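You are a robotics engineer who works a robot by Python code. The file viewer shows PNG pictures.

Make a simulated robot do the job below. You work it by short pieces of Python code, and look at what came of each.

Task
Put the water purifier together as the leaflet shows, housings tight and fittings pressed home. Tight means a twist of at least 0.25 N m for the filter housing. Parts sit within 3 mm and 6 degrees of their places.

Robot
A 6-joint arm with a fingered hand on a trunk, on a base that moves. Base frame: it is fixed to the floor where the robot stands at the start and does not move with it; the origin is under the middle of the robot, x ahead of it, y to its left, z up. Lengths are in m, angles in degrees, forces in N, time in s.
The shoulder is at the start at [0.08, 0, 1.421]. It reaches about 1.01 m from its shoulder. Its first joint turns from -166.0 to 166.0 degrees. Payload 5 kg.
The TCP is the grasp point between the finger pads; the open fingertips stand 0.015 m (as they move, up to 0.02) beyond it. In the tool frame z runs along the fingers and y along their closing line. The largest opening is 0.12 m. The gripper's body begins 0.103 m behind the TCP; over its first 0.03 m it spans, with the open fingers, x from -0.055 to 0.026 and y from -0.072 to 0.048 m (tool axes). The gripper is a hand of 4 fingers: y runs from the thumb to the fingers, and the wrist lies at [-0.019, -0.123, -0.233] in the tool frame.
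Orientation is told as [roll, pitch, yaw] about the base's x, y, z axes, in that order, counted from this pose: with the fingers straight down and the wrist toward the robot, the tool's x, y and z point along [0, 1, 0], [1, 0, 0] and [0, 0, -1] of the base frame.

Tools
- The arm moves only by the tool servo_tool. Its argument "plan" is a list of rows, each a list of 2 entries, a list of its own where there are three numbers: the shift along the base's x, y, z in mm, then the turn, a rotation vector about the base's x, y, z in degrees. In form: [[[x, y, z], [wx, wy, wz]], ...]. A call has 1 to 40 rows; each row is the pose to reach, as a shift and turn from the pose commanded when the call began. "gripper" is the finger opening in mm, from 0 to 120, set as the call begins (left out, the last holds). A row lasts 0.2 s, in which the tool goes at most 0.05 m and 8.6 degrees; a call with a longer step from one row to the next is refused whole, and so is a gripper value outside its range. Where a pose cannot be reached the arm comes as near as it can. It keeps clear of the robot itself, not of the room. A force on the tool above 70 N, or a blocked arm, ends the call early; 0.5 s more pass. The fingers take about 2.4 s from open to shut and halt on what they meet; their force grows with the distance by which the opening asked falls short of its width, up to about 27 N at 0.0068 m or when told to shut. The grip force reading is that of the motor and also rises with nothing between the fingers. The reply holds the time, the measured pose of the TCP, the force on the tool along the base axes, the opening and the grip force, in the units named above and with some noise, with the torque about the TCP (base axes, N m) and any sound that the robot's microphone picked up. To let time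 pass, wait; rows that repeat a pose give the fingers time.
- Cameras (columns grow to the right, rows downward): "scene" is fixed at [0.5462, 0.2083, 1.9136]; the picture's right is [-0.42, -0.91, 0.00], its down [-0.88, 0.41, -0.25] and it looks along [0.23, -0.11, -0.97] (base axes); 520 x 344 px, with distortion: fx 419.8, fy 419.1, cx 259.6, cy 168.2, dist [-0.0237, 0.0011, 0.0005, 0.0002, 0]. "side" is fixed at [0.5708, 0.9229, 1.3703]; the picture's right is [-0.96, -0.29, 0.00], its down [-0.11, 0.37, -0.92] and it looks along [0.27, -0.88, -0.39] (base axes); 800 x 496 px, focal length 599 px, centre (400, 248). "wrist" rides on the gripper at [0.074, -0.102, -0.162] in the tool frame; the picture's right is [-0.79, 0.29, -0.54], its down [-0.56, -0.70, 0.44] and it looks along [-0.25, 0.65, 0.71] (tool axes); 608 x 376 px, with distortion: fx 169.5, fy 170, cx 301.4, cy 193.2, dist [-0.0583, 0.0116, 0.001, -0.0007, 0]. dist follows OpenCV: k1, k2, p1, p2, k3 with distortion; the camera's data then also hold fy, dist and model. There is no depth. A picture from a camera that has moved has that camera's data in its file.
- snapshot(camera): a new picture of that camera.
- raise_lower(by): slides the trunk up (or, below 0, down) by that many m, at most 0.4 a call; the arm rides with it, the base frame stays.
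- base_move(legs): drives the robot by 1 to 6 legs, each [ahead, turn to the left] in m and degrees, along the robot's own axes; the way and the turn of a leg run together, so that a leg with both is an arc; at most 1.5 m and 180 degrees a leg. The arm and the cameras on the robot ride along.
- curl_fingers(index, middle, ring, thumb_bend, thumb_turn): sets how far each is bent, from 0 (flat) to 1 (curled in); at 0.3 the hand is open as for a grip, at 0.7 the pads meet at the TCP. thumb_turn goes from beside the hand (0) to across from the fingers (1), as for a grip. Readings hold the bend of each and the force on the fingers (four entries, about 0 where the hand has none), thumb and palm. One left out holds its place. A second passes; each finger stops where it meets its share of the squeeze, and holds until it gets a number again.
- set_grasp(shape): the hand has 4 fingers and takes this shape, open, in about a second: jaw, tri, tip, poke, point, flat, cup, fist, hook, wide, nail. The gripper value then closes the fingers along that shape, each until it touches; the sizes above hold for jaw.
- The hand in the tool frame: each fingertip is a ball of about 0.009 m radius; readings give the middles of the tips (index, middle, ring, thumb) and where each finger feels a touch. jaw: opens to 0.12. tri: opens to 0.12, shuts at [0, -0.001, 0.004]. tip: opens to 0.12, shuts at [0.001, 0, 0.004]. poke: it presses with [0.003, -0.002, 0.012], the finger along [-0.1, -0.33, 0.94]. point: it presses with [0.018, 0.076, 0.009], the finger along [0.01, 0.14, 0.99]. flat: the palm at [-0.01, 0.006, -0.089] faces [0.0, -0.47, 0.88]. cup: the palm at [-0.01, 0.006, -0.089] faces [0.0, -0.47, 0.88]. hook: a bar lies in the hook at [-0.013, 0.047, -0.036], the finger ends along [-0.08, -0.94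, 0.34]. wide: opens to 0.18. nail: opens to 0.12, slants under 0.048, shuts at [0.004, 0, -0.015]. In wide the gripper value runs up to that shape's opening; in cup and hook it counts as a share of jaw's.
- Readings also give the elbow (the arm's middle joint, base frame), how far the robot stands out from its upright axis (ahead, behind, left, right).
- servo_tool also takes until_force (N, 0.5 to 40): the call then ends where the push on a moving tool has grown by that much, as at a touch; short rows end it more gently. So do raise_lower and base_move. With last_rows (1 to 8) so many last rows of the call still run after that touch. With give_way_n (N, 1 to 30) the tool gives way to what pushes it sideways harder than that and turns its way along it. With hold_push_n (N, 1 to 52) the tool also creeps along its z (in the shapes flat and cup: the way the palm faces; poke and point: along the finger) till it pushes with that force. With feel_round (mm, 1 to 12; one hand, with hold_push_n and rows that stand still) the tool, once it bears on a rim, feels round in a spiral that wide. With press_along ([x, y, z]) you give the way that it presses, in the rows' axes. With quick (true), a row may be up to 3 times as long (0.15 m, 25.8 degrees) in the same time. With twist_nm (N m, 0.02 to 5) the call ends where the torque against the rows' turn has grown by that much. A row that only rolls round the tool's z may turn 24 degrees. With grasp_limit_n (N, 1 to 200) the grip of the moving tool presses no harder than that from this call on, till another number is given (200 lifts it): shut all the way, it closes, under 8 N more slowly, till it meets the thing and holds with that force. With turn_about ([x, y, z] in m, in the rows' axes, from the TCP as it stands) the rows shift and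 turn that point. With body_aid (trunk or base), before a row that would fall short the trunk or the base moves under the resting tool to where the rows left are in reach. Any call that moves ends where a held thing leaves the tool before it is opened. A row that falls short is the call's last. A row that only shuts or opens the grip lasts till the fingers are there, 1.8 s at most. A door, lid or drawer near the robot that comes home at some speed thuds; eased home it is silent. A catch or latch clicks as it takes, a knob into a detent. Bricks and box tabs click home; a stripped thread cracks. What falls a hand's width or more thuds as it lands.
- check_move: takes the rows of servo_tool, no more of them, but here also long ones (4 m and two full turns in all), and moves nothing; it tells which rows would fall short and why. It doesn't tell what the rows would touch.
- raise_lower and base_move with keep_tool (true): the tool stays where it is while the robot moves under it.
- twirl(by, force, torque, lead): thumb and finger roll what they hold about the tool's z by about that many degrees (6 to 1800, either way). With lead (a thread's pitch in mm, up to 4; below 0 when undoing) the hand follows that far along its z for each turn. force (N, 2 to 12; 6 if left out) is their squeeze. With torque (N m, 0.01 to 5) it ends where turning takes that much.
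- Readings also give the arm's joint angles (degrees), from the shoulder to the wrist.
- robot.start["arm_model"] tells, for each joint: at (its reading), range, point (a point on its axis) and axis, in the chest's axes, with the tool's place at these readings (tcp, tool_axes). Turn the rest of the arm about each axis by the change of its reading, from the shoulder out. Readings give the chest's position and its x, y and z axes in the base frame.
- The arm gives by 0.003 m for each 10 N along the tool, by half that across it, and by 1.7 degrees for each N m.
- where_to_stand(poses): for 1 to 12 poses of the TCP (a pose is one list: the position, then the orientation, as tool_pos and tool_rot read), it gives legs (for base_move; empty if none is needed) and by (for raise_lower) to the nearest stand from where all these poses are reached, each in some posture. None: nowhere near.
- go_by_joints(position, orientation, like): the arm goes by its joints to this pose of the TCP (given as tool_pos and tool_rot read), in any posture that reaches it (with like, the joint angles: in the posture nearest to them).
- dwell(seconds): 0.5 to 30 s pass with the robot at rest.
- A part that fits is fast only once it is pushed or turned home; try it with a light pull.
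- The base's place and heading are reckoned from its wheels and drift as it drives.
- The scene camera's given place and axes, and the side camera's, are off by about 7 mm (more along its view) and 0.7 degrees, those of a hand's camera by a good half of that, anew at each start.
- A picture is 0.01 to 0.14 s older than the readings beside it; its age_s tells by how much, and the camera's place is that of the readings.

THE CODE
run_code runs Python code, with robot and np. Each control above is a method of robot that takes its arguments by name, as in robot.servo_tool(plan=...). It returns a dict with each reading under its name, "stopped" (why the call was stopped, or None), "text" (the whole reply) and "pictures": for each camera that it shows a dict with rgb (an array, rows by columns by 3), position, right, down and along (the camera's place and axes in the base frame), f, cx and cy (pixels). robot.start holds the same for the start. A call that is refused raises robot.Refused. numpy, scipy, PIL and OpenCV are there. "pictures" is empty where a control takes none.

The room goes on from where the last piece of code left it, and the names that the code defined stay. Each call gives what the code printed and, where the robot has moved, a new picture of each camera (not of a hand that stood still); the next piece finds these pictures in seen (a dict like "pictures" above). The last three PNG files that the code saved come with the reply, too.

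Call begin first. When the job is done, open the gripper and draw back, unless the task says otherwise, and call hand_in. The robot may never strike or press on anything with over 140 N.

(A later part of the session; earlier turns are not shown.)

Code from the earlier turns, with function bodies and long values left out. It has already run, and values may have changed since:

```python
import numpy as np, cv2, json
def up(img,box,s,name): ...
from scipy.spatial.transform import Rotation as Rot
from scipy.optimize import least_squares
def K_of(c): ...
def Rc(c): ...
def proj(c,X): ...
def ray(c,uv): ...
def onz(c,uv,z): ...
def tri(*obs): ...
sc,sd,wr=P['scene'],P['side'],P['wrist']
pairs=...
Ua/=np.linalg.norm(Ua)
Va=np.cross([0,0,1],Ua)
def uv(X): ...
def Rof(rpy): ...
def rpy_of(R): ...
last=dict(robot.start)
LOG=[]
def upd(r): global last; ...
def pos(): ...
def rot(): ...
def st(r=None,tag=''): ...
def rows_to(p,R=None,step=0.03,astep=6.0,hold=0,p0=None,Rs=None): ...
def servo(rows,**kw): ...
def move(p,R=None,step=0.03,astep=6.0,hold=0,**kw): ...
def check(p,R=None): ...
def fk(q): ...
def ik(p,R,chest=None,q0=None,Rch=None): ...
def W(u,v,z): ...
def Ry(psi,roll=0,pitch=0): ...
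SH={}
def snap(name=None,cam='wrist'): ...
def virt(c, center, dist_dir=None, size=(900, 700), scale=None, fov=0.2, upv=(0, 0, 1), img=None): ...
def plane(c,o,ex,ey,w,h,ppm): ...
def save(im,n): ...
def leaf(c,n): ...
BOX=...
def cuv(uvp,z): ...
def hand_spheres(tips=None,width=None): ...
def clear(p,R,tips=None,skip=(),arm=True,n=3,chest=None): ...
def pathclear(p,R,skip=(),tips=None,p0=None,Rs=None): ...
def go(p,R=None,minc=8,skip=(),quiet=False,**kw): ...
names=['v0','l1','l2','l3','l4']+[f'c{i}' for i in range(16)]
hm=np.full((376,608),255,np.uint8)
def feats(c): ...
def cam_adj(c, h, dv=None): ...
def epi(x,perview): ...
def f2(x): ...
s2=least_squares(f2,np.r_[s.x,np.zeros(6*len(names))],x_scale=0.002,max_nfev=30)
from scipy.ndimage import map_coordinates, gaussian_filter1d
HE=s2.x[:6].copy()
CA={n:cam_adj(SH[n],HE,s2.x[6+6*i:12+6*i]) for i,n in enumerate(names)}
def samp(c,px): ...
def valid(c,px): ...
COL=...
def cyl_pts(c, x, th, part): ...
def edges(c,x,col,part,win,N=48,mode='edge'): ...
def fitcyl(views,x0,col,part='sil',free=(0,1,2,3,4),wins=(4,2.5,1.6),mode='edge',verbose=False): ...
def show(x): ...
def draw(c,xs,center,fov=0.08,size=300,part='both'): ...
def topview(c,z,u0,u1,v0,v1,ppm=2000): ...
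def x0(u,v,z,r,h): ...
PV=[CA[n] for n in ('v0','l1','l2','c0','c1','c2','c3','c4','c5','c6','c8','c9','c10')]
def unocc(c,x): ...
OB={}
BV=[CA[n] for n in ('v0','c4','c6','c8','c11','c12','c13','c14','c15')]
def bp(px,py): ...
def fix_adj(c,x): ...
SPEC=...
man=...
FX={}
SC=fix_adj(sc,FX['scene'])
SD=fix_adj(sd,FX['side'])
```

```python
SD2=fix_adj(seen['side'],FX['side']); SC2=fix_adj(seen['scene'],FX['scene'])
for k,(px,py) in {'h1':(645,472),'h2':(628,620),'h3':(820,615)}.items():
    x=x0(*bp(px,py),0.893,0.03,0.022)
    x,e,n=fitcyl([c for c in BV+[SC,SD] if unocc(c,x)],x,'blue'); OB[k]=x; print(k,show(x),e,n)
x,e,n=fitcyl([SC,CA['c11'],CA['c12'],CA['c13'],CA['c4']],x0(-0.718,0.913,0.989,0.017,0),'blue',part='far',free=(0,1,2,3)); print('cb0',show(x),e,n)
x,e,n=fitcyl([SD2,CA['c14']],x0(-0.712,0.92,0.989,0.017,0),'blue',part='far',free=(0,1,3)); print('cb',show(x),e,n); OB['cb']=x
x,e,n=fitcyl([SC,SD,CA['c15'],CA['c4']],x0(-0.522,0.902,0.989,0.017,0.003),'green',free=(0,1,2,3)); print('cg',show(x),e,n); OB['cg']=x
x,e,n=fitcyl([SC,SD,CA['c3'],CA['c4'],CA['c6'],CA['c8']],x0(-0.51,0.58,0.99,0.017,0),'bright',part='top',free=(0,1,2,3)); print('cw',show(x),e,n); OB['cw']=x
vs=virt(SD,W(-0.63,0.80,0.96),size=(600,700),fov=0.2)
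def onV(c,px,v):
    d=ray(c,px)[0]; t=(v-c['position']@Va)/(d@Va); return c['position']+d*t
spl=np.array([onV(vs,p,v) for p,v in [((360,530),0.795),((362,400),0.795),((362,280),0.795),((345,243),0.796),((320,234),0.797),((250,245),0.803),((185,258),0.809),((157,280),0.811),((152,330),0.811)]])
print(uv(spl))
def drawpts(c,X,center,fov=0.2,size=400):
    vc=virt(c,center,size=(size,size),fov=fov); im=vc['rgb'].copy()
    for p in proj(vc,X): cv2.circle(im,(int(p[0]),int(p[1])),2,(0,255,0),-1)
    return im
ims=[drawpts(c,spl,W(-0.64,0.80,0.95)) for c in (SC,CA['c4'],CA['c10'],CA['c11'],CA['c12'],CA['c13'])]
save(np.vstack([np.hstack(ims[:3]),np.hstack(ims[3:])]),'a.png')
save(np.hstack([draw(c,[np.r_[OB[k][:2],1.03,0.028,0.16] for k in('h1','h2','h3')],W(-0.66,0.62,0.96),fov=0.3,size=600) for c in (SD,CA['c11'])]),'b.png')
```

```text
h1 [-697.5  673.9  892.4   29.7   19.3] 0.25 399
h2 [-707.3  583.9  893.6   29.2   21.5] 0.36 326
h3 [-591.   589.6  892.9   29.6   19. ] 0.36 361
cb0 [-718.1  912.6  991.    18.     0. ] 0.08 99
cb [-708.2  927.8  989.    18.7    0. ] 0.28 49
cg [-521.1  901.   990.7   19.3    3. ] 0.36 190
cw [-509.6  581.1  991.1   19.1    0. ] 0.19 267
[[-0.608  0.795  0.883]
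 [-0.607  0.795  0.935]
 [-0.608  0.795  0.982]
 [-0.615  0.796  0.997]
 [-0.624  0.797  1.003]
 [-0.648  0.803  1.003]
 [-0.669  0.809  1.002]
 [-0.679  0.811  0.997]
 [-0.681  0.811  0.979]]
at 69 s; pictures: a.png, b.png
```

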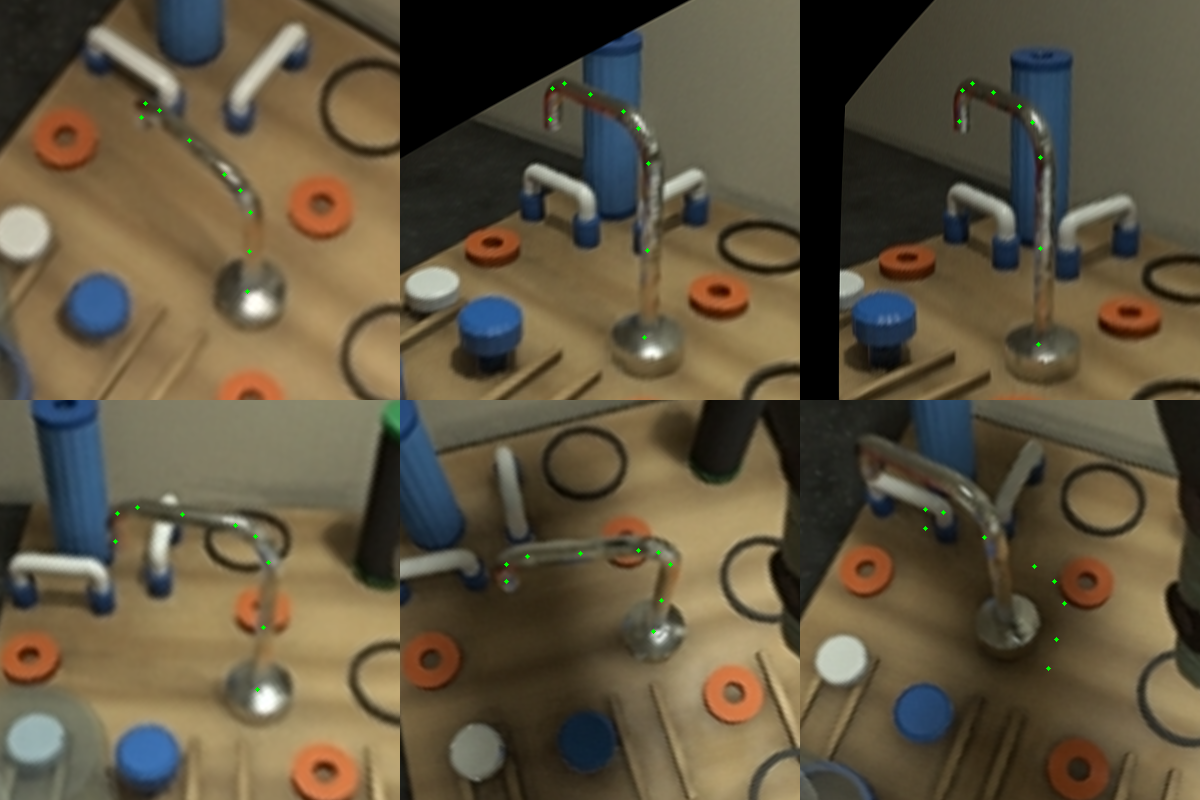

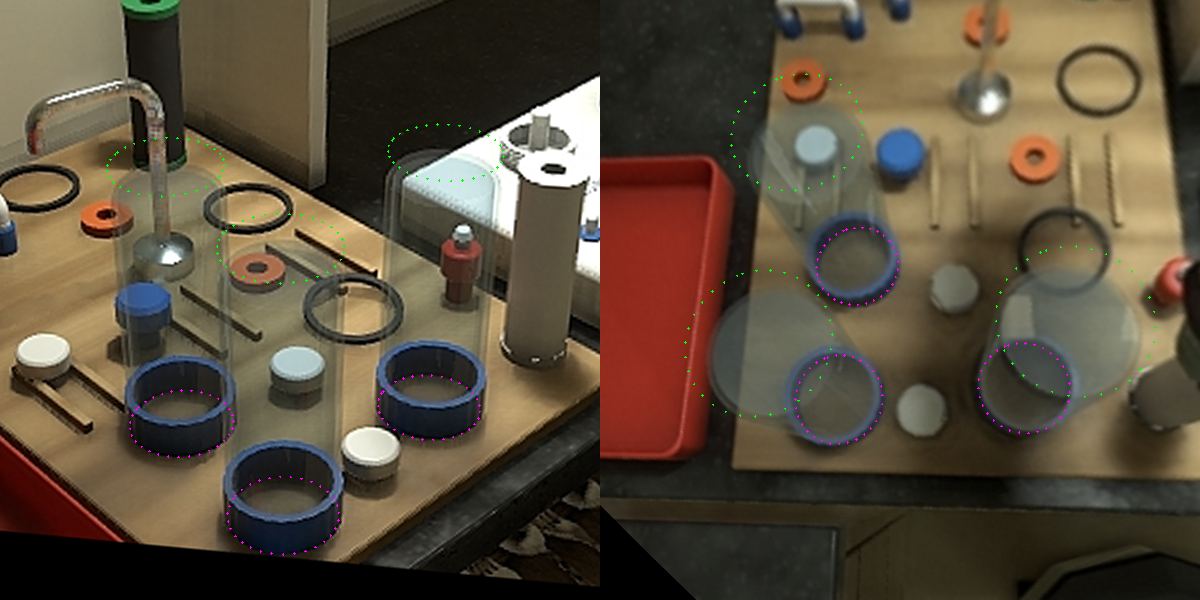

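```python
print(LOG[-3]['mean force'],LOG[-3]['torque'],LOG[-3]['fingertips'])
def UVof(k): return OB[k][:2]@Ua[:2],OB[k][:2]@Va[:2]
CYL={k:[*UVof(k),0.019,0.87,0.992] for k in('cb','cg','cw')}
CYL.update({k:[*UVof(k),0.030,0.87,1.025] for k in('h1','h2','h3')})
CYL.update({'red':[-0.499,0.646,0.012,0.87,0.92],'knob':[-0.666,0.746,0.017,0.87,0.905],'u1a':[-0.666,0.885,0.008,0.87,0.915],'u1b':[-0.664,0.935,0.008,0.87,0.915],'u2a':[-0.705,0.863,0.008,0.87,0.915],'u2b':[-0.755,0.866,0.008,0.87,0.915],'spb':[-0.652,0.852,0.02,0.87,0.908]})
BOX['shelf']=((-0.470,0.752,1.035),(-0.015,0.98,1.068)); BOX['legL']=((-0.466,0.77,0.86),(-0.445,0.98,1.05)); BOX['pbase']=((-0.46,0.56,0.86),(-0.064,0.731,0.905)); BOX['counter']=((-1.5,0.507,0.0),(-0.03,0.98,0.862))
BOX['board']=((-0.775,0.535,0.86),(-0.478,0.962,0.870))
go(W(-0.66,0.70,1.13),Ry(50),minc=25)
go(W(-0.74,0.53,1.15),Ry(25),minc=25)
FT={}
ims=[]
for shp in ('nail','tip','tri','jaw'):
    upd(robot.set_grasp(shape=shp))
    for wd in (90,70,60,45,30,15,0):
        servo([[[0,0,0],[0,0,0]]],gripper=wd)
        FT[(shp,wd)]=np.array(last['fingertips']); print(shp,wd,last['width'],np.round(FT[(shp,wd)]*1000,1).tolist())
        if wd in(60,30,0):
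            c=fix_adj(snap(cam='side'),FX['side']); ims.append(virt(c,pos()+[0,0,0.04],size=(400,300),fov=0.2)['rgb'])
save(np.vstack([np.hstack(ims[i:i+3]) for i in (0,3,6,9)]),'a.png')
```

```text
[0.4, 0.18, -0.41] [-0.03, 0.0, 0.02] [[0.0084, 0.0676, 0.0038], [-0.0145, 0.0686, 0.0048], [-0.0361, 0.0691, -0.0002], [0.0005, -0.0696, 0.0019]]
go [-0.66   0.7    1.129] psi 50.5 err [ 0.3 -0.2 -0.8] clr (76, 'h1') stop None
go [-0.741  0.528  1.151] psi 24.6 err [-1.1  1.4  1.2] clr (97, 'h1') stop None
nail 90 0.0917 [[-0.2, 54.3, 5.3], [-12.6, -4.9, -55.6], [-33.2, -9.0, -65.0], [0.3, -55.4, 3.4]]
nail 70 0.0705 [[0.5, 42.8, 2.7], [-11.6, -3.7, -55.6], [-33.2, -8.1, -65.4], [-1.8, -44.0, 2.1]]
nail 60 0.0604 [[-0.6, 38.8, -5.0], [-11.6, -3.7, -55.6], [-32.2, -8.3, -66.0], [-1.4, -39.0, -5.6]]
nail 45 0.0443 [[3.0, 32.0, -13.3], [-11.6, -3.7, -55.6], [-33.2, -7.9, -64.8], [2.8, -33.7, -16.0]]
nail 30 0.0307 [[3.1, 24.5, -15.3], [-11.9, -4.0, -55.2], [-31.9, -8.2, -64.9], [2.4, -26.0, -17.8]]
nail 15 0.0138 [[5.0, 17.2, -15.3], [-12.4, -4.5, -56.1], [-33.2, -8.0, -65.1], [2.3, -16.8, -15.8]]
nail 0 0.0 [[6.1, 5.5, -15.4], [-11.0, -4.0, -58.7], [-33.7, -8.5, -69.2], [3.0, -7.1, -17.0]]
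tip 90 0.0875 [[-0.2, 53.5, 5.2], [-12.2, -5.6, -54.5], [-33.3, -7.7, -66.2], [0.0, -54.1, 3.6]]
tip 70 0.0698 [[-0.1, 44.5, 5.6], [-12.2, -3.8, -55.1], [-33.3, -7.7, -66.2], [0.4, -45.0, 4.1]]
tip 60 0.0616 [[-0.3, 38.8, 4.6], [-12.2, -3.8, -55.1], [-33.3, -7.7, -66.2], [-0.3, -40.8, 4.1]]
tip 45 0.0435 [[-0.6, 30.9, 5.1], [-11.4, -4.5, -56.8], [-32.8, -7.7, -65.6], [-0.2, -32.5, 2.4]]
tip 30 0.0296 [[0.6, 22.8, 5.0], [-11.4, -4.5, -56.8], [-32.8, -7.7, -65.6], [-0.3, -23.7, 2.7]]
tip 15 0.0147 [[1.9, 15.7, 5.9], [-11.9, -3.8, -56.1], [-33.4, -9.2, -65.0], [0.3, -17.3, 3.0]]
tip 0 0.0 [[3.1, 4.5, 5.3], [-11.9, -3.8, -56.1], [-32.5, -8.2, -66.2], [-0.2, -8.9, 4.1]]
tri 90 0.0914 [[11.6, 54.4, 4.8], [-11.2, 54.0, 5.1], [-32.1, -8.6, -65.2], [0.4, -56.0, 3.4]]
tri 70 0.0693 [[11.0, 42.5, 5.0], [-11.3, 44.0, 4.6], [-32.1, -8.6, -65.2], [0.0, -44.1, 4.2]]
tri 60 0.0607 [[11.4, 39.3, 4.9], [-10.2, 38.6, 5.5], [-32.1, -8.6, -65.2], [-0.4, -40.8, 3.8]]
tri 45 0.0459 [[10.9, 31.9, 5.4], [-10.8, 30.3, 5.1], [-32.1, -8.6, -65.2], [-0.2, -32.5, 3.0]]
tri 30 0.0283 [[11.2, 24.1, 4.6], [-11.1, 22.9, 4.6], [-32.1, -8.6, -65.2], [0.1, -24.0, 2.8]]
tri 15 0.0124 [[10.6, 16.0, 4.7], [-10.5, 15.9, 5.3], [-32.1, -8.6, -65.2], [0.1, -17.5, 4.0]]
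tri 0 0.0 [[11.5, 5.3, 5.0], [-11.9, 4.1, 4.0], [-32.7, -8.3, -68.2], [-0.2, -4.5, 3.3]]
jaw 90 0.0902 [[7.6, 54.6, 4.4], [-14.0, 55.4, 4.8], [-35.9, 53.8, 0.2], [0.0, -55.1, 4.8]]
jaw 70 0.0687 [[8.0, 43.9, 4.8], [-13.0, 43.0, 5.3], [-35.8, 45.2, -0.2], [0.1, -43.6, 3.7]]
jaw 60 0.0596 [[8.2, 39.2, 4.9], [-14.2, 39.5, 4.2], [-36.1, 39.8, 0.1], [-0.7, -39.4, 3.4]]
jaw 45 0.0443 [[8.3, 30.6, 4.3], [-14.6, 31.5, 3.8], [-35.5, 34.0, -0.3], [0.7, -31.5, 2.1]]
jaw 30 0.0273 [[6.8, 24.0, 4.8], [-13.6, 24.6, 4.9], [-34.7, 24.6, 0.1], [0.4, -23.0, 4.4]]
jaw 15 0.0147 [[7.2, 16.2, 5.3], [-13.9, 15.6, 4.7], [-34.8, 16.8, 0.6], [-0.4, -17.1, 3.4]]
jaw 0 0.0001 [[7.8, 5.8, 4.4], [-13.5, 3.3, 4.5], [-34.8, 6.9, 1.2], [0.0, -8.0, 3.1]]
at 112 s; pictures: scene, wrist, side, a.png
```

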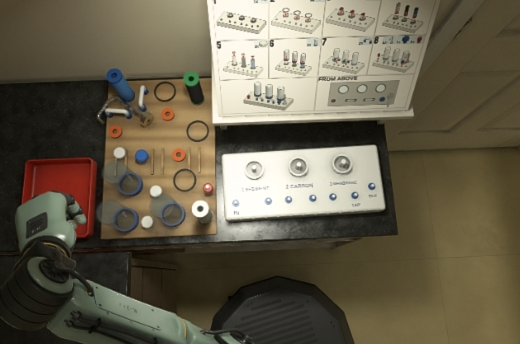

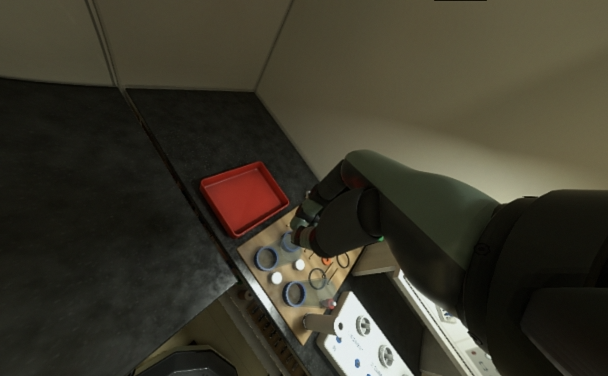

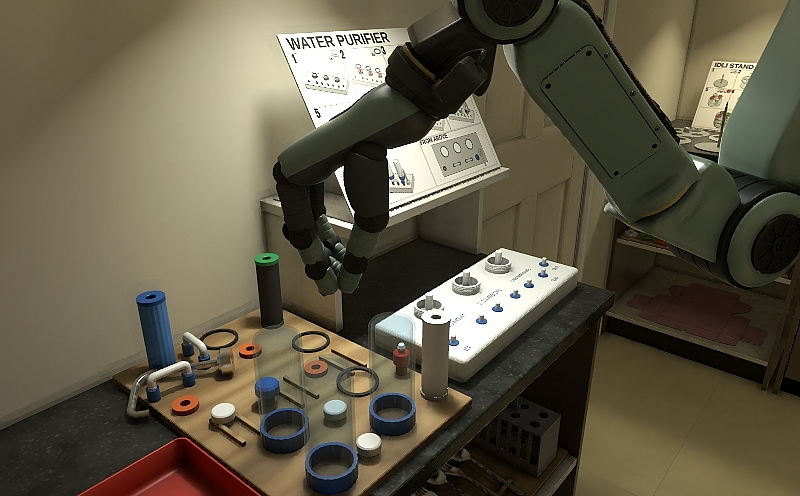

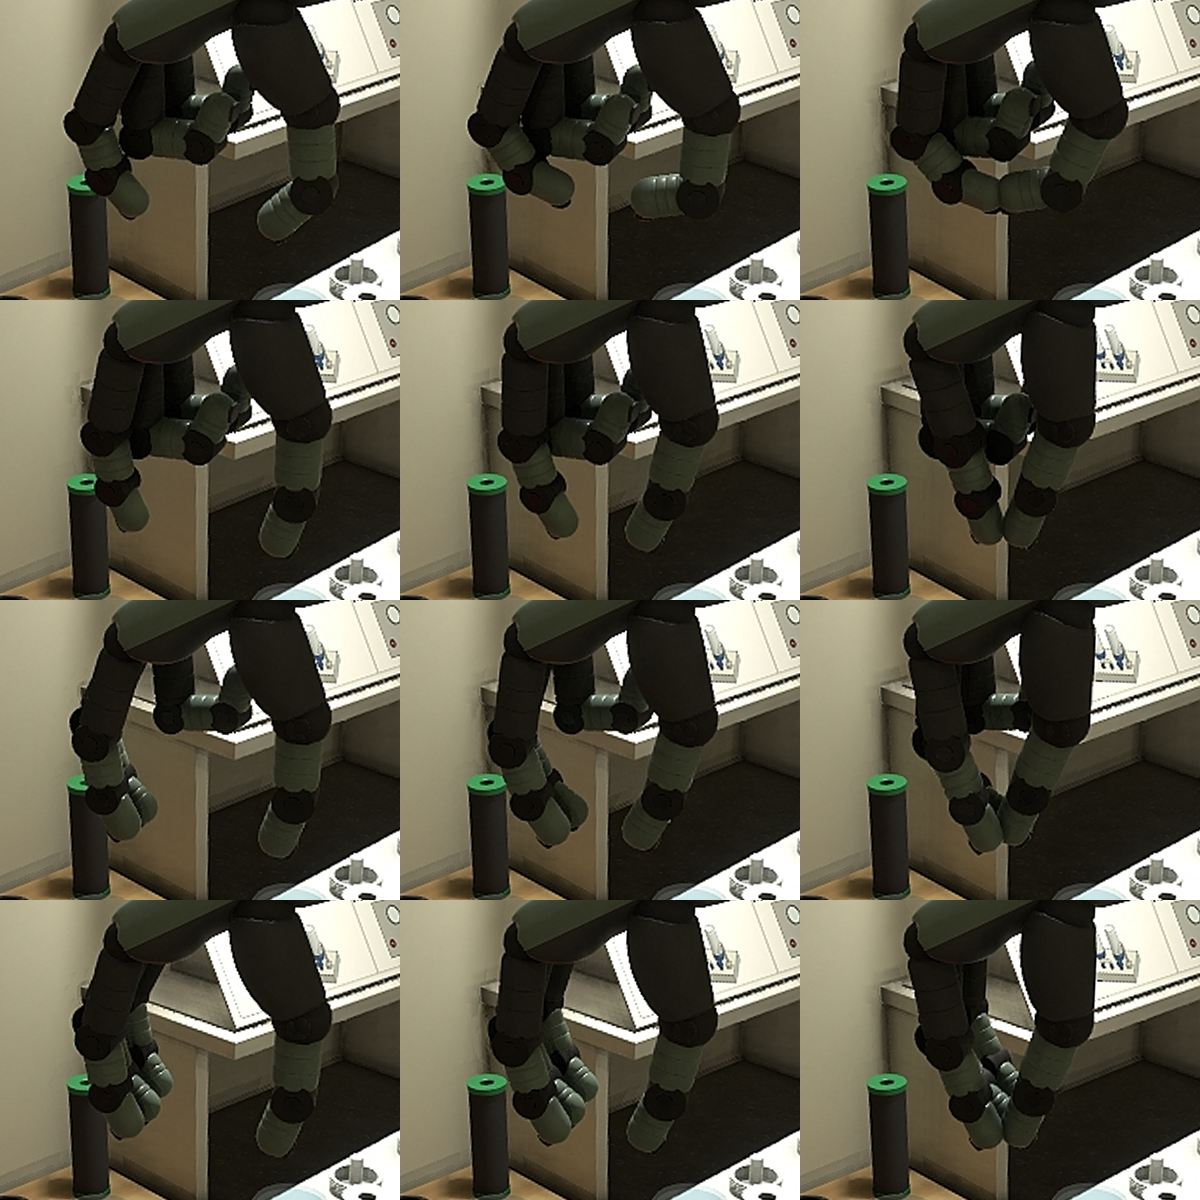

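```python
print([(l['clock'],l['fingertips'][3]) for l in LOG if 50<l['clock']<70])
SHAPE='jaw'
def tips_for(shp,wd):
    ws=[0,15,30,45,60,70,90]; A=np.array([FT[(shp,w)] for w in ws])
    if wd>90:
        t=A[-1].copy(); act={'jaw':[0,1,2],'tri':[0,1]}.get(shp,[0]); t[act,1]+=(wd-90)/2; t[3,1]-=(wd-90)/2; return t
    return np.array([[np.interp(wd,ws,A[:,i,j]) for j in range(3)] for i in range(4)])
def hand_spheres(tips=None,width=None):
    tips=np.array(last['fingertips'] if tips is None else tips,float); S=[]
    def seg(a,b,r0,r1,n):
        for s in np.linspace(0,1,n): S.append((*(np.array(a)+(np.array(b)-np.array(a))*s),r0+(r1-r0)*s))
    wr_=np.array([-0.019,-0.123,-0.233]); ax=np.array([0,0.602,0.799])
    for t,rr in [(0,0.055),(0.04,0.042),(0.075,0.04),(0.10,0.037)]: S.append((*(wr_+ax*t),rr))
    for x in (-0.036,-0.014,0.005): seg((x,-0.04,-0.135),(x,0.032,-0.095),0.022,0.016,5)
    for i,x in enumerate((0.010,-0.014,-0.038)):
        k=np.array([x,0.042,-0.085]); t=tips[i]
        if t[2]<-0.04:
            m=np.array([x,0.038,-0.04]); d=np.array([t[0],0.008,-0.042])
        else:
            sl=np.clip((0.004-t[2])/0.02,0,1)
            m=t+np.array([(x-t[0])*0.5,np.interp(t[1],[0.005,0.04,0.07],[0.026,0.018,0.008]),np.interp(t[1],[0.005,0.04,0.07],[-0.044,-0.039,-0.04])])*(1-sl)+sl*np.array([0,np.interp(t[1],[0.005,0.03],[0.04,0.034]),-0.026])
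            d=t+np.array([0,0.009,-0.015])*(1-sl)+sl*np.array([0,0.019,-0.005])
        seg(k,m,0.013,0.011,5); seg(m,d,0.011,0.010,3); seg(d,t,0.010,0.009,3)
    t=tips[3]; sl=np.clip((0.003-t[2])/0.02,0,1)
    d=t+np.array([0,np.interp(-t[1],[0.005,0.04,0.07],[-0.013,-0.007,0.0]),-0.02])*(1-sl)+sl*np.array([0,-0.024,0.0])
    m=np.array([0,np.interp(-t[1],[0.005,0.04,0.07],[-0.035,-0.051,-0.062])-sl*0.011,-0.055-sl*0.003]); k=np.array([-0.002,-0.04,-0.10])
    seg(k,m,0.021,0.015,4); seg(m,d,0.013,0.0105,4); seg(d,t,0.0105,0.009,3)
    S.append((0.085,-0.11,-0.172,0.026)); S.append((0.04,-0.10,-0.19,0.02))
    return np.array(S)
def drawhand(c,center=None,fov=0.33,size=600):
    center=pos()+rot()@np.array([0,-0.04,-0.11]) if center is None else center
    vc=virt(c,center,size=(size,size),fov=fov); im=np.clip(vc['rgb'].astype(float)*1.5,0,255).astype(np.uint8); S=hand_spheres(); C=S[:,:3]@rot().T+pos()
    for p,X,r_ in zip(proj(vc,C),C,S[:,3]): cv2.circle(im,(int(p[0]),int(p[1])),int(r_*vc['f']/np.linalg.norm(X-vc['position'])),(255,255,0),1)
    return im
def side(): return fix_adj(snap(cam='side'),FX['side'])
def scene(): return fix_adj(snap(cam='scene'),FX['scene'])
def wrist(name=None):
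    c=cam_adj(snap(),HE)
    if name: CA[name]=c
    return c
def grip(wd,**kw): return servo([[[0,0,0],[0,0,0]]],gripper=wd,**kw)
go(W(-0.74,0.53,1.13),Ry(46),minc=25)
upd(robot.set_grasp(shape='nail')); grip(60)
c=side(); a=drawhand(c)
def toolplane(c,x=0.0,y0=-0.075,y1=0.075,z0=-0.04,z1=0.025,ppm=8000):
    R=rot(); im=plane(c,pos()+R@np.array([x,y1,z0]),-R[:,1],R[:,2],y1-y0,z1-z0,ppm); im=np.clip(im.astype(float)*1.6,0,255).astype(np.uint8)
    for y in np.arange(-0.07,0.071,0.01):
        for z in np.arange(-0.03,0.021,0.01): cv2.circle(im,(int((y1-y)*ppm),int((z-z0)*ppm)),2 if abs(y)>1e-6 and abs(z)>1e-6 else 4,(255,0,0),-1)
    for t in np.array(last['fingertips'])[[0,3]]: cv2.circle(im,(int((y1-t[1])*ppm),int((t[2]-z0)*ppm)),int(0.009*ppm),(255,255,0),1)
    return im
t1=toolplane(c); grip(48); t2=toolplane(side())
upd(robot.set_grasp(shape='tri')); grip(58); c=side(); b=drawhand(c); t3=toolplane(c)
save(np.hstack([a,b]),'a.png'); save(np.vstack([t1,t2,t3]),'b.png')
```

```text
[(51.1, [0.0005, -0.0696, 0.0019]), (53.2, [0.0005, -0.0696, 0.0019]), (54.6, [0.0005, -0.0696, 0.0019]), (56.0, [0.0005, -0.0696, 0.0019]), (58.0, [0.0005, -0.0696, 0.0019]), (59.1, [0.0005, -0.0696, 0.0019]), (61.0, [0.0005, -0.0696, 0.0019]), (62.7, [0.0005, -0.0696, 0.0019]), (65.8, [0.0005, -0.0696, 0.0019]), (69.3, [0.0005, -0.0696, 0.0019])]
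go [-0.737  0.532  1.13 ] psi 46.3 err [ 0.4 -3.5 -0.3] clr (93, 'h2') stop None
at 121 s; pictures: scene, wrist, side, a.png, b.png
```

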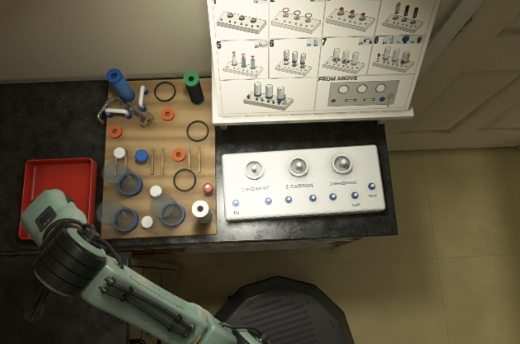

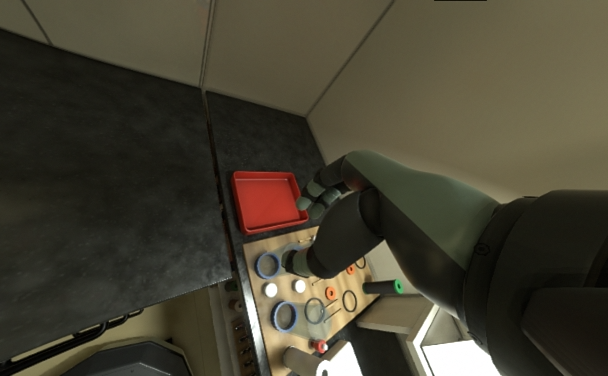

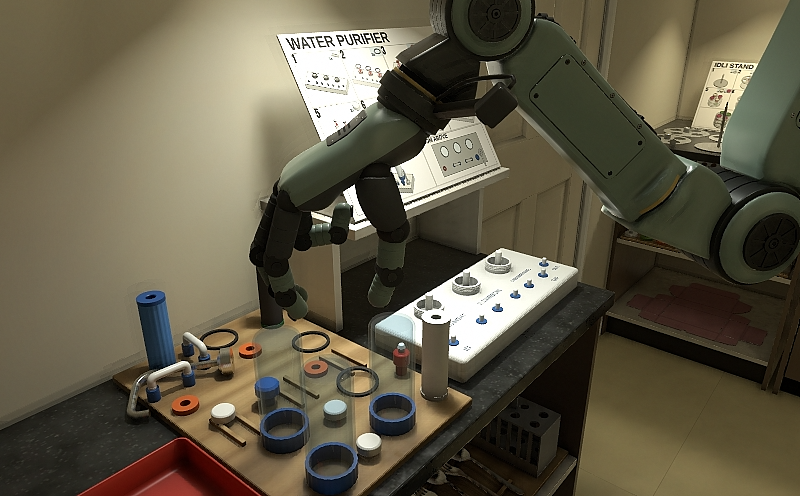

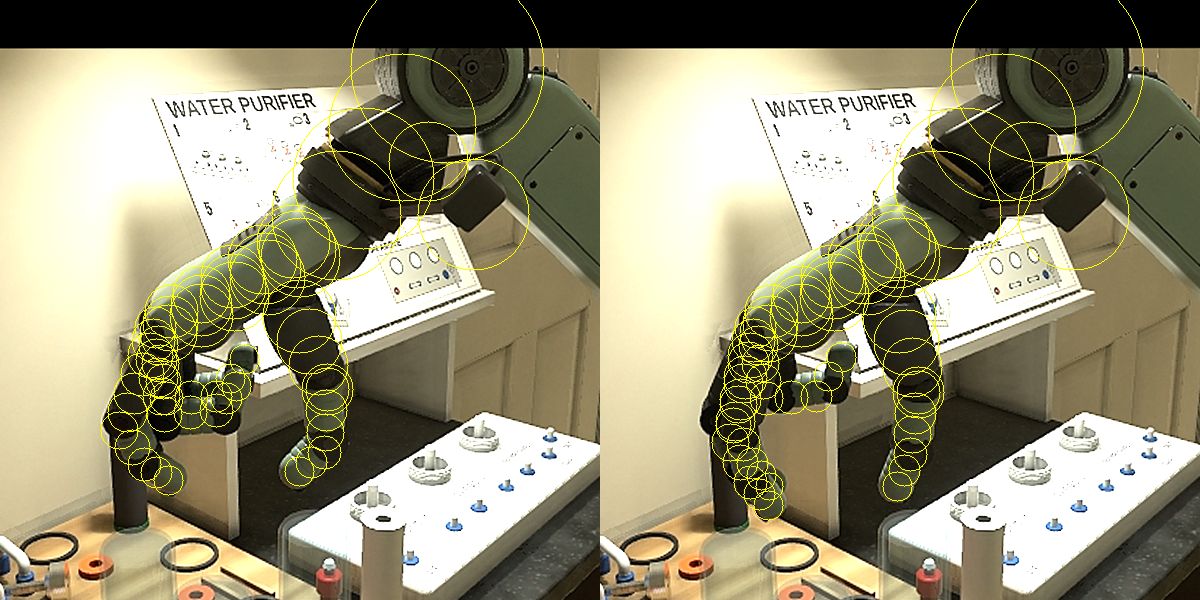

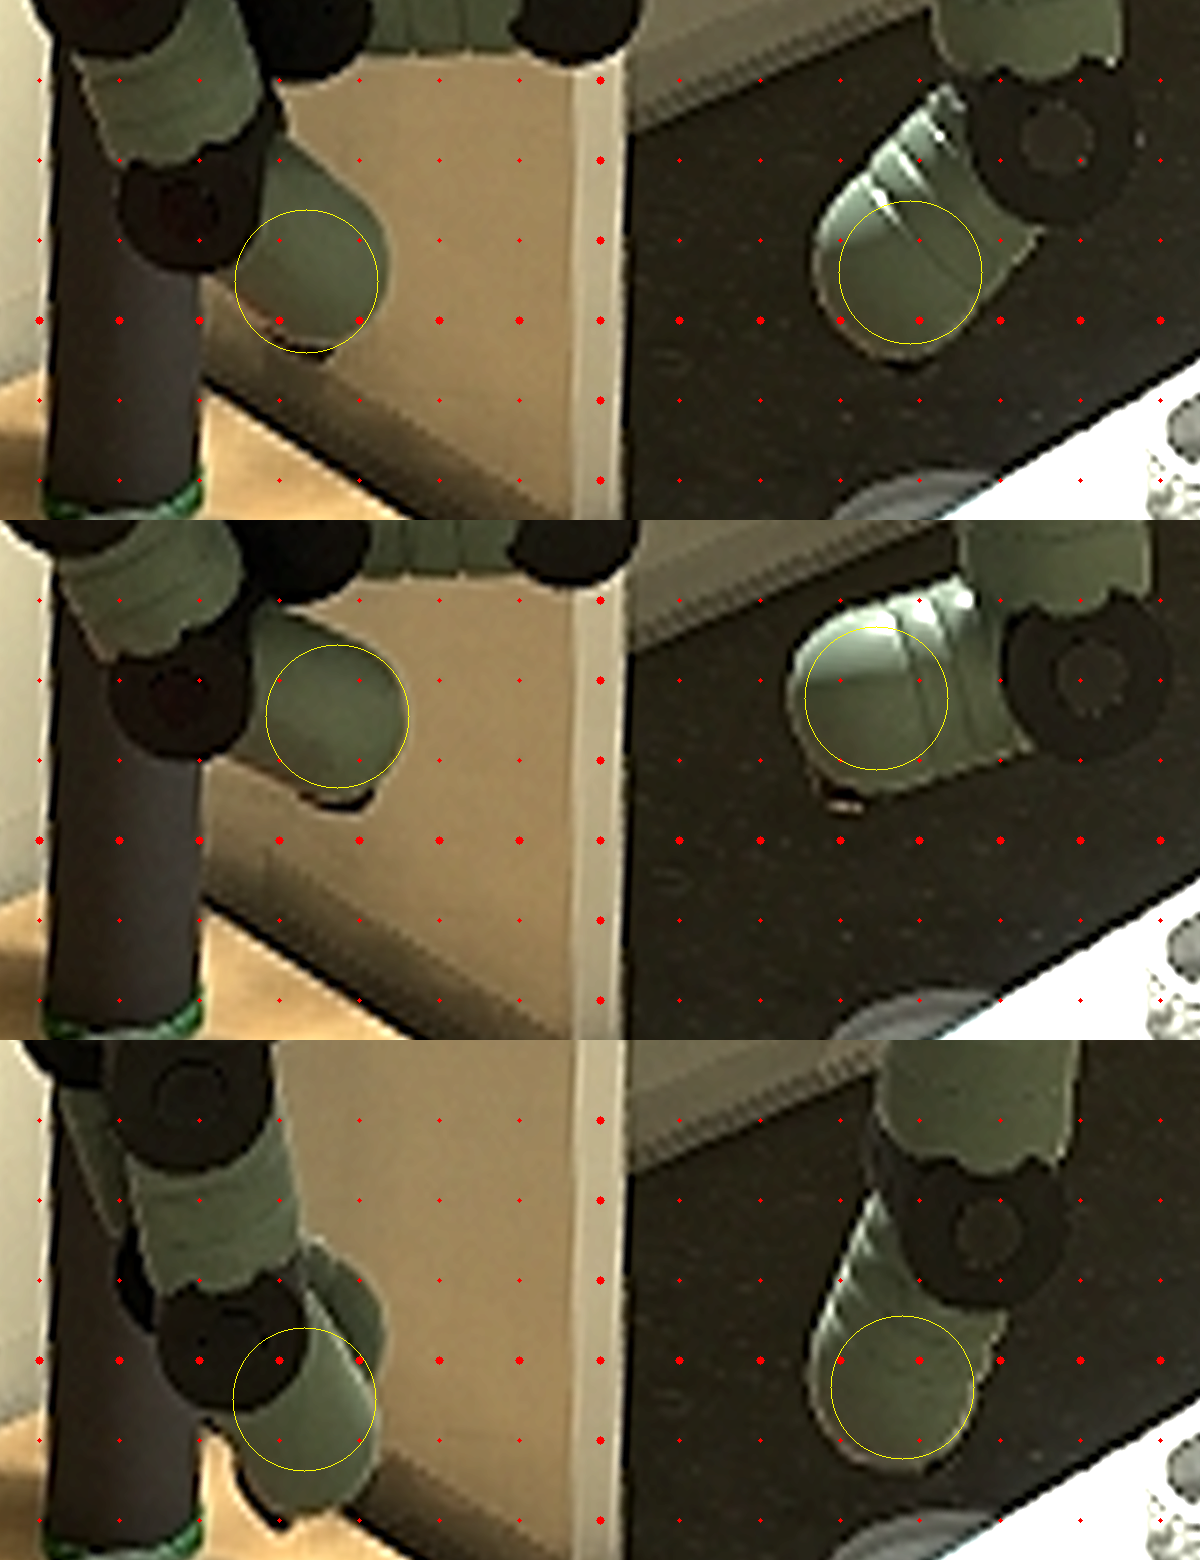

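```python
X,e=tri((SC2,(107.5,79.7)),(SD2,(112,376))); print('board BL',uv(X),e)
print('wall base',[uv(onz(SC,p,0.862)) for p in [(60,81),(160,78.3),(200,77)]])
def P3(k,z=None): return np.r_[OB[k][:2],OB[k][2] if z is None else z]
def scan(P,off,tips,skip,psis,chestz=(1.555,1.45,1.35)):
    for psi in psis:
        R=Ry(psi); p=P-R@np.array(off)
        for cz in chestz:
            o,(q,e)=clear(p,R,tips,skip,chest=[0.234,0.247,cz])
            if e<0.002 and q[3]>12: break
        print('  psi',psi,o,'cz',cz,q,e)
tp=tips_for('nail',56)
for k in('r1','r2','r3'):
    print(k); scan(P3(k,0.870),(0.002,0,0.001),tp,('board','counter'),(-60,-30,-15,0,15,30,45,60,75,90))
for k in('n1','n3'):
    print(k); scan(P3(k,0.905),(0.002,0,0.001),tp,('pbase','counter'),(-90,-60,-30,0,30,60))
```

```text
board BL [-0.765  0.974  0.869] [array([0.8, 0.8]), array([-1.8, -0.7])]
wall base [array([-0.901,  0.985,  0.862]), array([-0.624,  0.974,  0.862]), array([-0.513,  0.971,  0.862])]
r1
  psi -60 [(-8, 'wall'), (-3, 'u1a'), (3, 'cg')] cz 1.35 [-17.0, 65.0, 0.0, 12.0, -38.0, -73.0, 98.0] 0.127
  psi -30 [(-13, 'wall'), (2, 'spb'), (11, 'u1a')] cz 1.35 [-15.0, 52.0, 0.0, 40.0, -32.0, -73.0, 62.0] 0.0
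  psi -15 [(-13, 'wall'), (7, 'spb'), (17, 'cg')] cz 1.45 [-13.0, 55.0, 0.0, 16.0, -33.0, -47.0, 58.0] 0.0
  psi 0 [(-13, 'wall'), (12, 'cg'), (18, 'spb')] cz 1.45 [-10.0, 48.0, 0.0, 32.0, -19.0, -46.0, 32.0] 0.0
  psi 15 [(-16, 'wall'), (4, 'cg'), (21, 'leaf')] cz 1.45 [-7.0, 47.0, 0.0, 34.0, -4.0, -44.0, 7.0] 0.0
  psi 30 [(-16, 'wall'), (-6, 'leaf'), (1, 'cg')] cz 1.45 [-4.0, 50.0, 0.0, 27.0, 12.0, -41.0, -19.0] 0.0
  psi 45 [(-25, 'leaf'), (-18, 'wall'), (-15, 'shelf')] cz 1.35 [-2.0, 49.0, 0.0, 45.0, 20.0, -63.0, -34.0] 0.0
  psi 60 [(-38, 'leaf'), (-18, 'wall'), (-13, 'shelf')] cz 1.35 [-0.0, 57.0, 0.0, 29.0, 30.0, -63.0, -55.0] 0.0
  psi 75 [(-54, 'leaf'), (-19, 'wall'), (-16, 'shelf')] cz 1.35 [1.0, 65.0, 0.0, 12.0, 37.0, -60.0, -76.0] 0.076
  psi 90 [(-40, 'wall'), (-38, 'leaf'), (-15, 'shelf')] cz 1.35 [1.0, 66.0, 0.0, 12.0, 38.0, -63.0, -90.0] 0.189
r2
  psi -60 [(-11, 'legL'), (38, 'cg'), (43, 'shelf')] cz 1.555 [-16.0, 43.0, 0.0, 21.0, -40.0, -69.0, 105.0] 0.0
  psi -30 [(-11, 'legL'), (16, 'cg'), (28, 'shelf')] cz 1.555 [-13.0, 26.0, 0.0, 53.0, -35.0, -61.0, 68.0] 0.0
  psi -15 [(-5, 'legL'), (3, 'cg'), (15, 'shelf')] cz 1.555 [-10.0, 22.0, 0.0, 59.0, -27.0, -54.0, 49.0] 0.0
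  psi 0 [(-2, 'cg'), (-2, 'legL'), (-2, 'shelf')] cz 1.555 [-6.0, 21.0, 0.0, 62.0, -15.0, -48.0, 26.0] 0.0
  psi 15 [(-21, 'shelf'), (-11, 'legL'), (-6, 'leaf')] cz 1.555 [-3.0, 20.0, 0.0, 62.0, -1.0, -45.0, 1.0] 0.0
  psi 30 [(-40, 'shelf'), (-27, 'legL'), (-16, 'leaf')] cz 1.555 [1.0, 22.0, 0.0, 59.0, 15.0, -47.0, -25.0] 0.0
  psi 45 [(-40, 'shelf'), (-39, 'legL'), (-31, 'leaf')] cz 1.555 [3.0, 26.0, 0.0, 53.0, 27.0, -51.0, -48.0] 0.0
  psi 60 [(-40, 'legL'), (-40, 'shelf'), (-38, 'leaf')] cz 1.555 [5.0, 32.0, 0.0, 43.0, 35.0, -56.0, -68.0] 0.0
  psi 75 [(-44, 'leaf'), (-40, 'shelf'), (-38, 'legL')] cz 1.555 [7.0, 43.0, 0.0, 21.0, 42.0, -57.0, -90.0] 0.0
  psi 90 [(-40, 'legL'), (-40, 'shelf'), (-35, 'leaf')] cz 1.45 [7.0, 40.0, 0.0, 46.0, 37.0, -83.0, -87.0] 0.0
r3
  psi -60 [(-27, 'h3'), (-8, 'h1'), (-5, 'red')] cz 1.555 [-27.0, 20.0, 0.0, 62.0, -36.0, -90.0, 102.0] 0.0
  psi -30 [(-37, 'h3'), (-3, 'h2'), (2, 'h1')] cz 1.555 [-24.0, 10.0, 0.0, 77.0, -35.0, -74.0, 73.0] 0.0
  psi -15 [(-27, 'h3'), (-6, 'h2'), (12, 'cw')] cz 1.555 [-21.0, 6.0, 0.0, 82.0, -30.0, -65.0, 57.0] 0.0
  psi 0 [(-11, 'h3'), (4, 'cw'), (14, 'h2')] cz 1.555 [-18.0, 4.0, 0.0, 84.0, -21.0, -57.0, 37.0] 0.0
  psi 15 [(-2, 'h3'), (3, 'cw'), (24, 'red')] cz 1.555 [-13.0, 3.0, 0.0, 86.0, -8.0, -52.0, 14.0] 0.0
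  psi 30 [(2, 'h3'), (9, 'cw'), (10, 'red')] cz 1.555 [-8.0, 4.0, 0.0, 85.0, 7.0, -52.0, -11.0] 0.0
  psi 45 [(-2, 'red'), (17, 'h3'), (21, 'cw')] cz 1.555 [-4.0, 6.0, 0.0, 82.0, 20.0, -56.0, -34.0] 0.0
  psi 60 [(-11, 'red'), (26, 'cw'), (34, 'knob')] cz 1.555 [-1.0, 10.0, 0.0, 77.0, 29.0, -63.0, -54.0] 0.0
  psi 75 [(-4, 'red'), (28, 'cw'), (35, 'pbase')] cz 1.555 [0.0, 14.0, 0.0, 71.0, 35.0, -70.0, -70.0] 0.0
  psi 90 [(8, 'red'), (10, 'shelf'), (20, 'leaf')] cz 1.555 [1.0, 20.0, 0.0, 63.0, 37.0, -77.0, -85.0] 0.0
n1
  psi -90 [(-5, 'leaf'), (-2, 'shelf'), (13, 'legL')] cz 1.555 [-8.0, 16.0, 0.0, 75.0, -35.0, -103.0, 106.0] 0.0
  psi -60 [(45, 'shelf'), (49, 'red'), (53, 'leaf')] cz 1.555 [-7.0, 6.0, 0.0, 88.0, -36.0, -87.0, 80.0] 0.0
  psi -30 [(36, 'shelf'), (55, 'h3'), (65, 'cw')] cz 1.555 [-1.0, -1.0, 0.0, 96.0, -27.0, -69.0, 48.0] 0.0
  psi 0 [(34, 'shelf'), (55, 'legL'), (64, 'cw')] cz 1.555 [9.0, -3.0, 0.0, 99.0, -3.0, -58.0, 5.0] 0.0
  psi 30 [(25, 'shelf'), (33, 'legL'), (56, 'leaf')] cz 1.555 [18.0, 1.0, 0.0, 94.0, 22.0, -65.0, -39.0] 0.0
  psi 60 [(20, 'shelf'), (43, 'legL'), (47, 'leaf')] cz 1.555 [22.0, 9.0, 0.0, 85.0, 35.0, -80.0, -71.0] 0.0
n3
  psi -90 [(-23, 'leaf'), (-16, 'shelf'), (83, 'legR')] cz 1.555 [19.0, 12.0, 0.0, 81.0, -37.0, -88.0, 84.0] 0.0
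  psi -60 [(26, 'shelf'), (38, 'leaf'), (61, 'legR')] cz 1.555 [24.0, 4.0, 0.0, 91.0, -29.0, -71.0, 53.0] 0.0
  psi -30 [(36, 'shelf'), (66, 'leaf'), (66, 'legR')] cz 1.555 [32.0, 1.0, 0.0, 94.0, -7.0, -59.0, 12.0] 0.0
  psi 0 [(34, 'shelf'), (64, 'leaf'), (64, 'legR')] cz 1.555 [41.0, 3.0, 0.0, 91.0, 19.0, -62.0, -32.0] 0.0
  psi 30 [(24, 'shelf'), (56, 'leaf'), (77, 'legR')] cz 1.555 [46.0, 11.0, 0.0, 81.0, 34.0, -76.0, -67.0] 0.0
  psi 60 [(20, 'shelf'), (47, 'leaf'), (66, 'legR')] cz 1.555 [46.0, 21.0, 0.0, 66.0, 37.0, -90.0, -94.0] 0.0
at 121 s; pictures: none, as the robot has not moved
```

```python
X,e=tri((CA['c5'],(135,158.5)),(SD,(335,331.5))); print('leg front left bottom',uv(X),e, uv(onz(CA['c5'],(135,158.5),0.862)),uv(onz(CA['c5'],(148,158),0.862)))
BOX['wall']=((-2,0.972,0),(1,1.2,3))
for k,u in zip('abcdef',(580,620,730,771,880,921)):
    uu=bp(u,0)[0]; BOX['rail'+k]=((uu-0.002,0.696,0.86),(uu+0.002,0.766,0.8745))
for k in('g1','g2','g3'): CYL[k]=[*UVof(k),0.017,0.87,0.878]
for k in('k1','k2','k3'): CYL[k]=[*UVof(k),0.015,0.87,0.889]
x,e,n=fitcyl([SC,SD,CA['c5'],CA['c4'],CA['c6'],CA['c8'],CA['c10']],x0(-0.499,0.646,0.905,0.011,0.015),'red'); print('red',show(x),e,n); OB['red']=x
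x,e,n=fitcyl([SC,SD]+BV,x0(-0.666,0.746,0.903,0.016,0.012),'blue'); print('knob',show(x),e,n); OB['knob']=x
CYL['red']=[*UVof('red'),0.011,0.87,0.918]; CYL['knob']=[*UVof('knob'),0.016,0.87,OB['knob'][2]]
scan(P3('r3',0.870),(0.002,0,0.001),tips_for('nail',56),('board','counter'),(25,30,35,40,45,50))
scan(W(-0.595,0.803,0.870),(0.002,0,0.001),tips_for('nail',56),('board','counter'),(-90,-80,-70,-60,-45,-30,0,20,30,40,50))
save(np.hstack([virt(c,P3('r3'),size=(500,400),fov=0.11)['rgb'] for c in (SD,CA['c10'])]),'a.png')
```

```text
leg front left bottom [-0.462  0.815  0.858] [array([-0.4, -0.6]), array([0.5, 0.3])] [-0.462  0.812  0.862] [-0.447  0.812  0.862]
red [-499.7  646.9  906.6   11.1   17.1] 0.44 267
knob [-665.6  743.3  900.4   15.2   11.5] 0.25 473
  psi 25 [(-1, 'h3'), (1, 'g3'), (6, 'cw')] cz 1.555 [-10.0, 3.0, 0.0, 85.0, 2.0, -52.0, -3.0] 0.0
  psi 30 [(2, 'h3'), (3, 'g3'), (9, 'cw')] cz 1.555 [-8.0, 4.0, 0.0, 85.0, 7.0, -52.0, -11.0] 0.0
  psi 35 [(5, 'g3'), (6, 'h3'), (7, 'red')] cz 1.555 [-7.0, 4.0, 0.0, 84.0, 11.0, -53.0, -19.0] 0.0
  psi 40 [(3, 'red'), (9, 'g3'), (11, 'h3')] cz 1.555 [-6.0, 5.0, 0.0, 83.0, 16.0, -54.0, -27.0] 0.0
  psi 45 [(-1, 'red'), (13, 'g3'), (14, 'raild')] cz 1.555 [-4.0, 6.0, 0.0, 82.0, 20.0, -56.0, -34.0] 0.0
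  psi 50 [(-6, 'red'), (11, 'raild'), (17, 'g3')] cz 1.555 [-3.0, 7.0, 0.0, 81.0, 23.0, -58.0, -41.0] 0.0
  psi -90 [(20, 'spb'), (23, 'g3'), (26, 'railc')] cz 1.35 [-21.0, 55.0, 0.0, 35.0, -32.0, -109.0, 118.0] 0.0
  psi -80 [(13, 'h3'), (18, 'railc'), (22, 'raild')] cz 1.35 [-21.0, 49.0, 0.0, 47.0, -35.0, -109.0, 106.0] 0.0
  psi -70 [(11, 'railc'), (15, 'raild'), (16, 'knob')] cz 1.45 [-22.0, 47.0, 0.0, 34.0, -36.0, -91.0, 107.0] 0.0
  psi -60 [(5, 'railc'), (9, 'raild'), (11, 'knob')] cz 1.45 [-22.0, 40.0, 0.0, 46.0, -37.0, -90.0, 96.0] 0.0
  psi -45 [(1, 'raild'), (6, 'railc'), (11, 'knob')] cz 1.555 [-21.0, 44.0, 0.0, 20.0, -42.0, -63.0, 98.0] 0.0
  psi -30 [(-2, 'raild'), (11, 'g2'), (15, 'railc')] cz 1.555 [-19.0, 33.0, 0.0, 41.0, -38.0, -61.0, 77.0] 0.0
  psi 0 [(-8, 'h1'), (-5, 'g2'), (-2, 'g3')] cz 1.555 [-14.0, 25.0, 0.0, 55.0, -21.0, -48.0, 37.0] 0.0
  psi 20 [(-5, 'g2'), (-4, 'g3'), (5, 'spb')] cz 1.555 [-9.0, 24.0, 0.0, 56.0, -2.0, -43.0, 3.0] 0.0
  psi 30 [(-5, 'spb'), (-4, 'g3'), (-2, 'g2')] cz 1.555 [-7.0, 25.0, 0.0, 55.0, 9.0, -44.0, -15.0] 0.0
  psi 40 [(-10, 'spb'), (0, 'shelf'), (1, 'g3')] cz 1.555 [-5.0, 27.0, 0.0, 52.0, 19.0, -45.0, -32.0] 0.0
  psi 50 [(-13, 'leaf'), (-13, 'shelf'), (-10, 'spb')] cz 1.555 [-3.0, 30.0, 0.0, 47.0, 27.0, -48.0, -47.0] 0.0
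at 121 s; pictures: a.png
```

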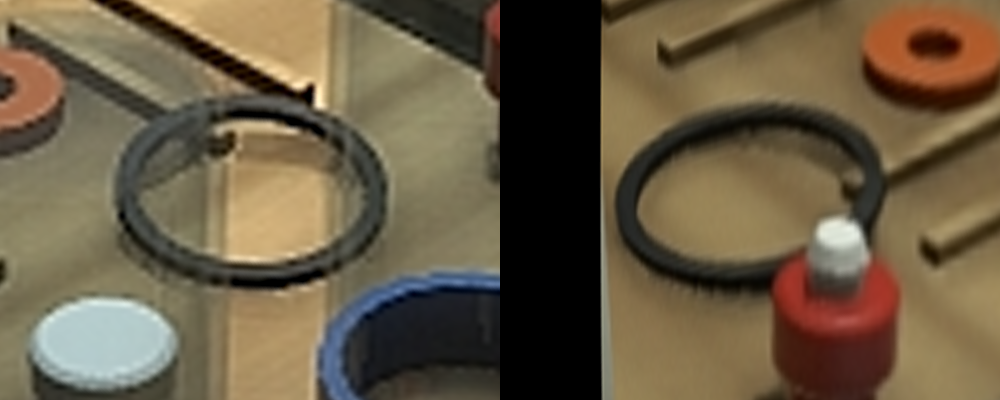

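```python
BOX['legL']=((-0.463,0.811,0.86),(-0.446,0.98,1.05))
def best(P,off,tips,skip,psis=range(-90,91,10),top=3,chestz=(1.555,1.45,1.35)):
    res=[]
    for psi in psis:
        R=Ry(psi); p=P-R@np.array(off)
        for cz in chestz:
            o,(q,e)=clear(p,R,tips,skip,chest=[0.234,0.247,cz])
            if e<0.002 and q[3]>15: res.append((o,psi,cz)); break
    res.sort(key=lambda a:-a[0][0][0])
    for r in res[:top]: print('   ',r)
sk=('board','counter')
print('r2'); best(P3('r2',0.87),(0.002,0,0.001),tips_for('nail',56),sk,range(-90,40,5))
for k in('g1','g2','g3'): print(k); best(P3(k,0.87),(0.003,0,-0.004),tips_for('nail',42),sk+(k,))
for k in('k1','k2','k3'): print(k); best(P3(k,0.884),(0.0,0,0.004),tips_for('tip',44),sk+(k,))
for k in('cw','cg','cb'): print(k); best(P3(k,0.972),(0.0,0,0.004),tips_for('tri',56),sk+(k,))
for k in('h1','h2','h3'): print(k); best(P3(k,1.0),(0.0,0,0.004),tips_for('tri',78),sk+(k,))
```

```text
r2
    ([(-1, 'railf'), (0, 'cg'), (1, 'legL')], -10, 1.555)
    ([(-2, 'legL'), (7, 'g3'), (10, 'raile')], -55, 1.555)
    ([(-2, 'legL'), (0, 'railf'), (3, 'cg')], -15, 1.555)
g1
    ([(-5, 'u2a'), (0, 'k1'), (3, 'raila')], -10, 1.45)
    ([(-6, 'u2a'), (7, 'spb'), (9, 'k1')], -20, 1.45)
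    ([(-8, 'u2a'), (8, 'spb'), (15, 'tray')], -30, 1.35)
g2
    ([(15, 'cg'), (17, 'leaf'), (21, 'shelf')], 20, 1.555)
    ([(13, 'cg'), (19, 'h1'), (30, 'spb')], 10, 1.555)
    ([(8, 'cg'), (24, 'h1'), (26, 'spb')], 0, 1.555)
g3
    ([(3, 'h1'), (14, 'raile'), (15, 'h3')], 0, 1.555)
    ([(3, 'h3'), (6, 'raile'), (25, 'h1')], 10, 1.555)
    ([(-1, 'raile'), (0, 'h3'), (0, 'railf')], 50, 1.555)
k1
    ([(4, 'h1'), (7, 'railb'), (10, 'tray')], -70, 1.35)
    ([(3, 'h1'), (5, 'knob'), (5, 'railb')], 50, 1.555)
    ([(1, 'h1'), (7, 'railb'), (9, 'raila')], -60, 1.35)
k2
    ([(-13, 'h1'), (-9, 'h3'), (29, 'knob')], 70, 1.555)
    ([(-13, 'h1'), (-2, 'h3'), (29, 'h2')], 80, 1.555)
    ([(-13, 'h1'), (4, 'h3'), (23, 'h2')], 90, 1.555)
k3
    ([(-16, 'h3'), (-15, 'h2'), (29, 'k2')], -50, 1.555)
    ([(-16, 'h3'), (-8, 'h2'), (23, 'k2')], -40, 1.555)
    ([(-16, 'h3'), (-4, 'h2'), (19, 'k2')], -30, 1.555)
cw
    ([(44, 'h3'), (48, 'red'), (64, 'pbase')], -10, 1.555)
    ([(40, 'h3'), (47, 'red'), (62, 'pbase')], -20, 1.555)
    ([(37, 'h3'), (47, 'red'), (67, 'pbase')], 0, 1.555)
cg
    ([(-7, 'shelf'), (1, 'legL'), (3, 'wall')], -10, 1.555)
    ([(-8, 'leaf'), (-1, 'shelf'), (4, 'wall')], 0, 1.555)
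    ([(-12, 'shelf'), (-4, 'legL'), (4, 'wall')], -20, 1.555)
cb
    ([(-12, 'wall'), (52, 'u1b'), (53, 'u2a')], -20, 1.35)
    ([(-12, 'wall'), (52, 'u2a'), (54, 'u1b')], -10, 1.45)
    ([(-12, 'wall'), (51, 'u2a'), (58, 'u1a')], 0, 1.45)
h1
    ([(51, 'h3'), (56, 'h2'), (93, 'tray')], 80, 1.555)
    ([(48, 'h2'), (58, 'h3'), (93, 'tray')], 90, 1.555)
    ([(46, 'h3'), (53, 'h2'), (93, 'tray')], 70, 1.555)
h2
    ([(24, 'h1'), (25, 'h3'), (90, 'tray')], 80, 1.555)
    ([(22, 'h3'), (27, 'h1'), (90, 'tray')], 90, 1.555)
    ([(18, 'h1'), (29, 'h3'), (90, 'tray')], 70, 1.555)
h3
    ([(53, 'cw'), (58, 'h1'), (79, 'h2')], 0, 1.555)
    ([(51, 'cw'), (68, 'h1'), (76, 'h2')], -10, 1.555)
    ([(49, 'h1'), (55, 'cw'), (70, 'h2')], 10, 1.555)
at 121 s; pictures: none, as the robot has not moved
```

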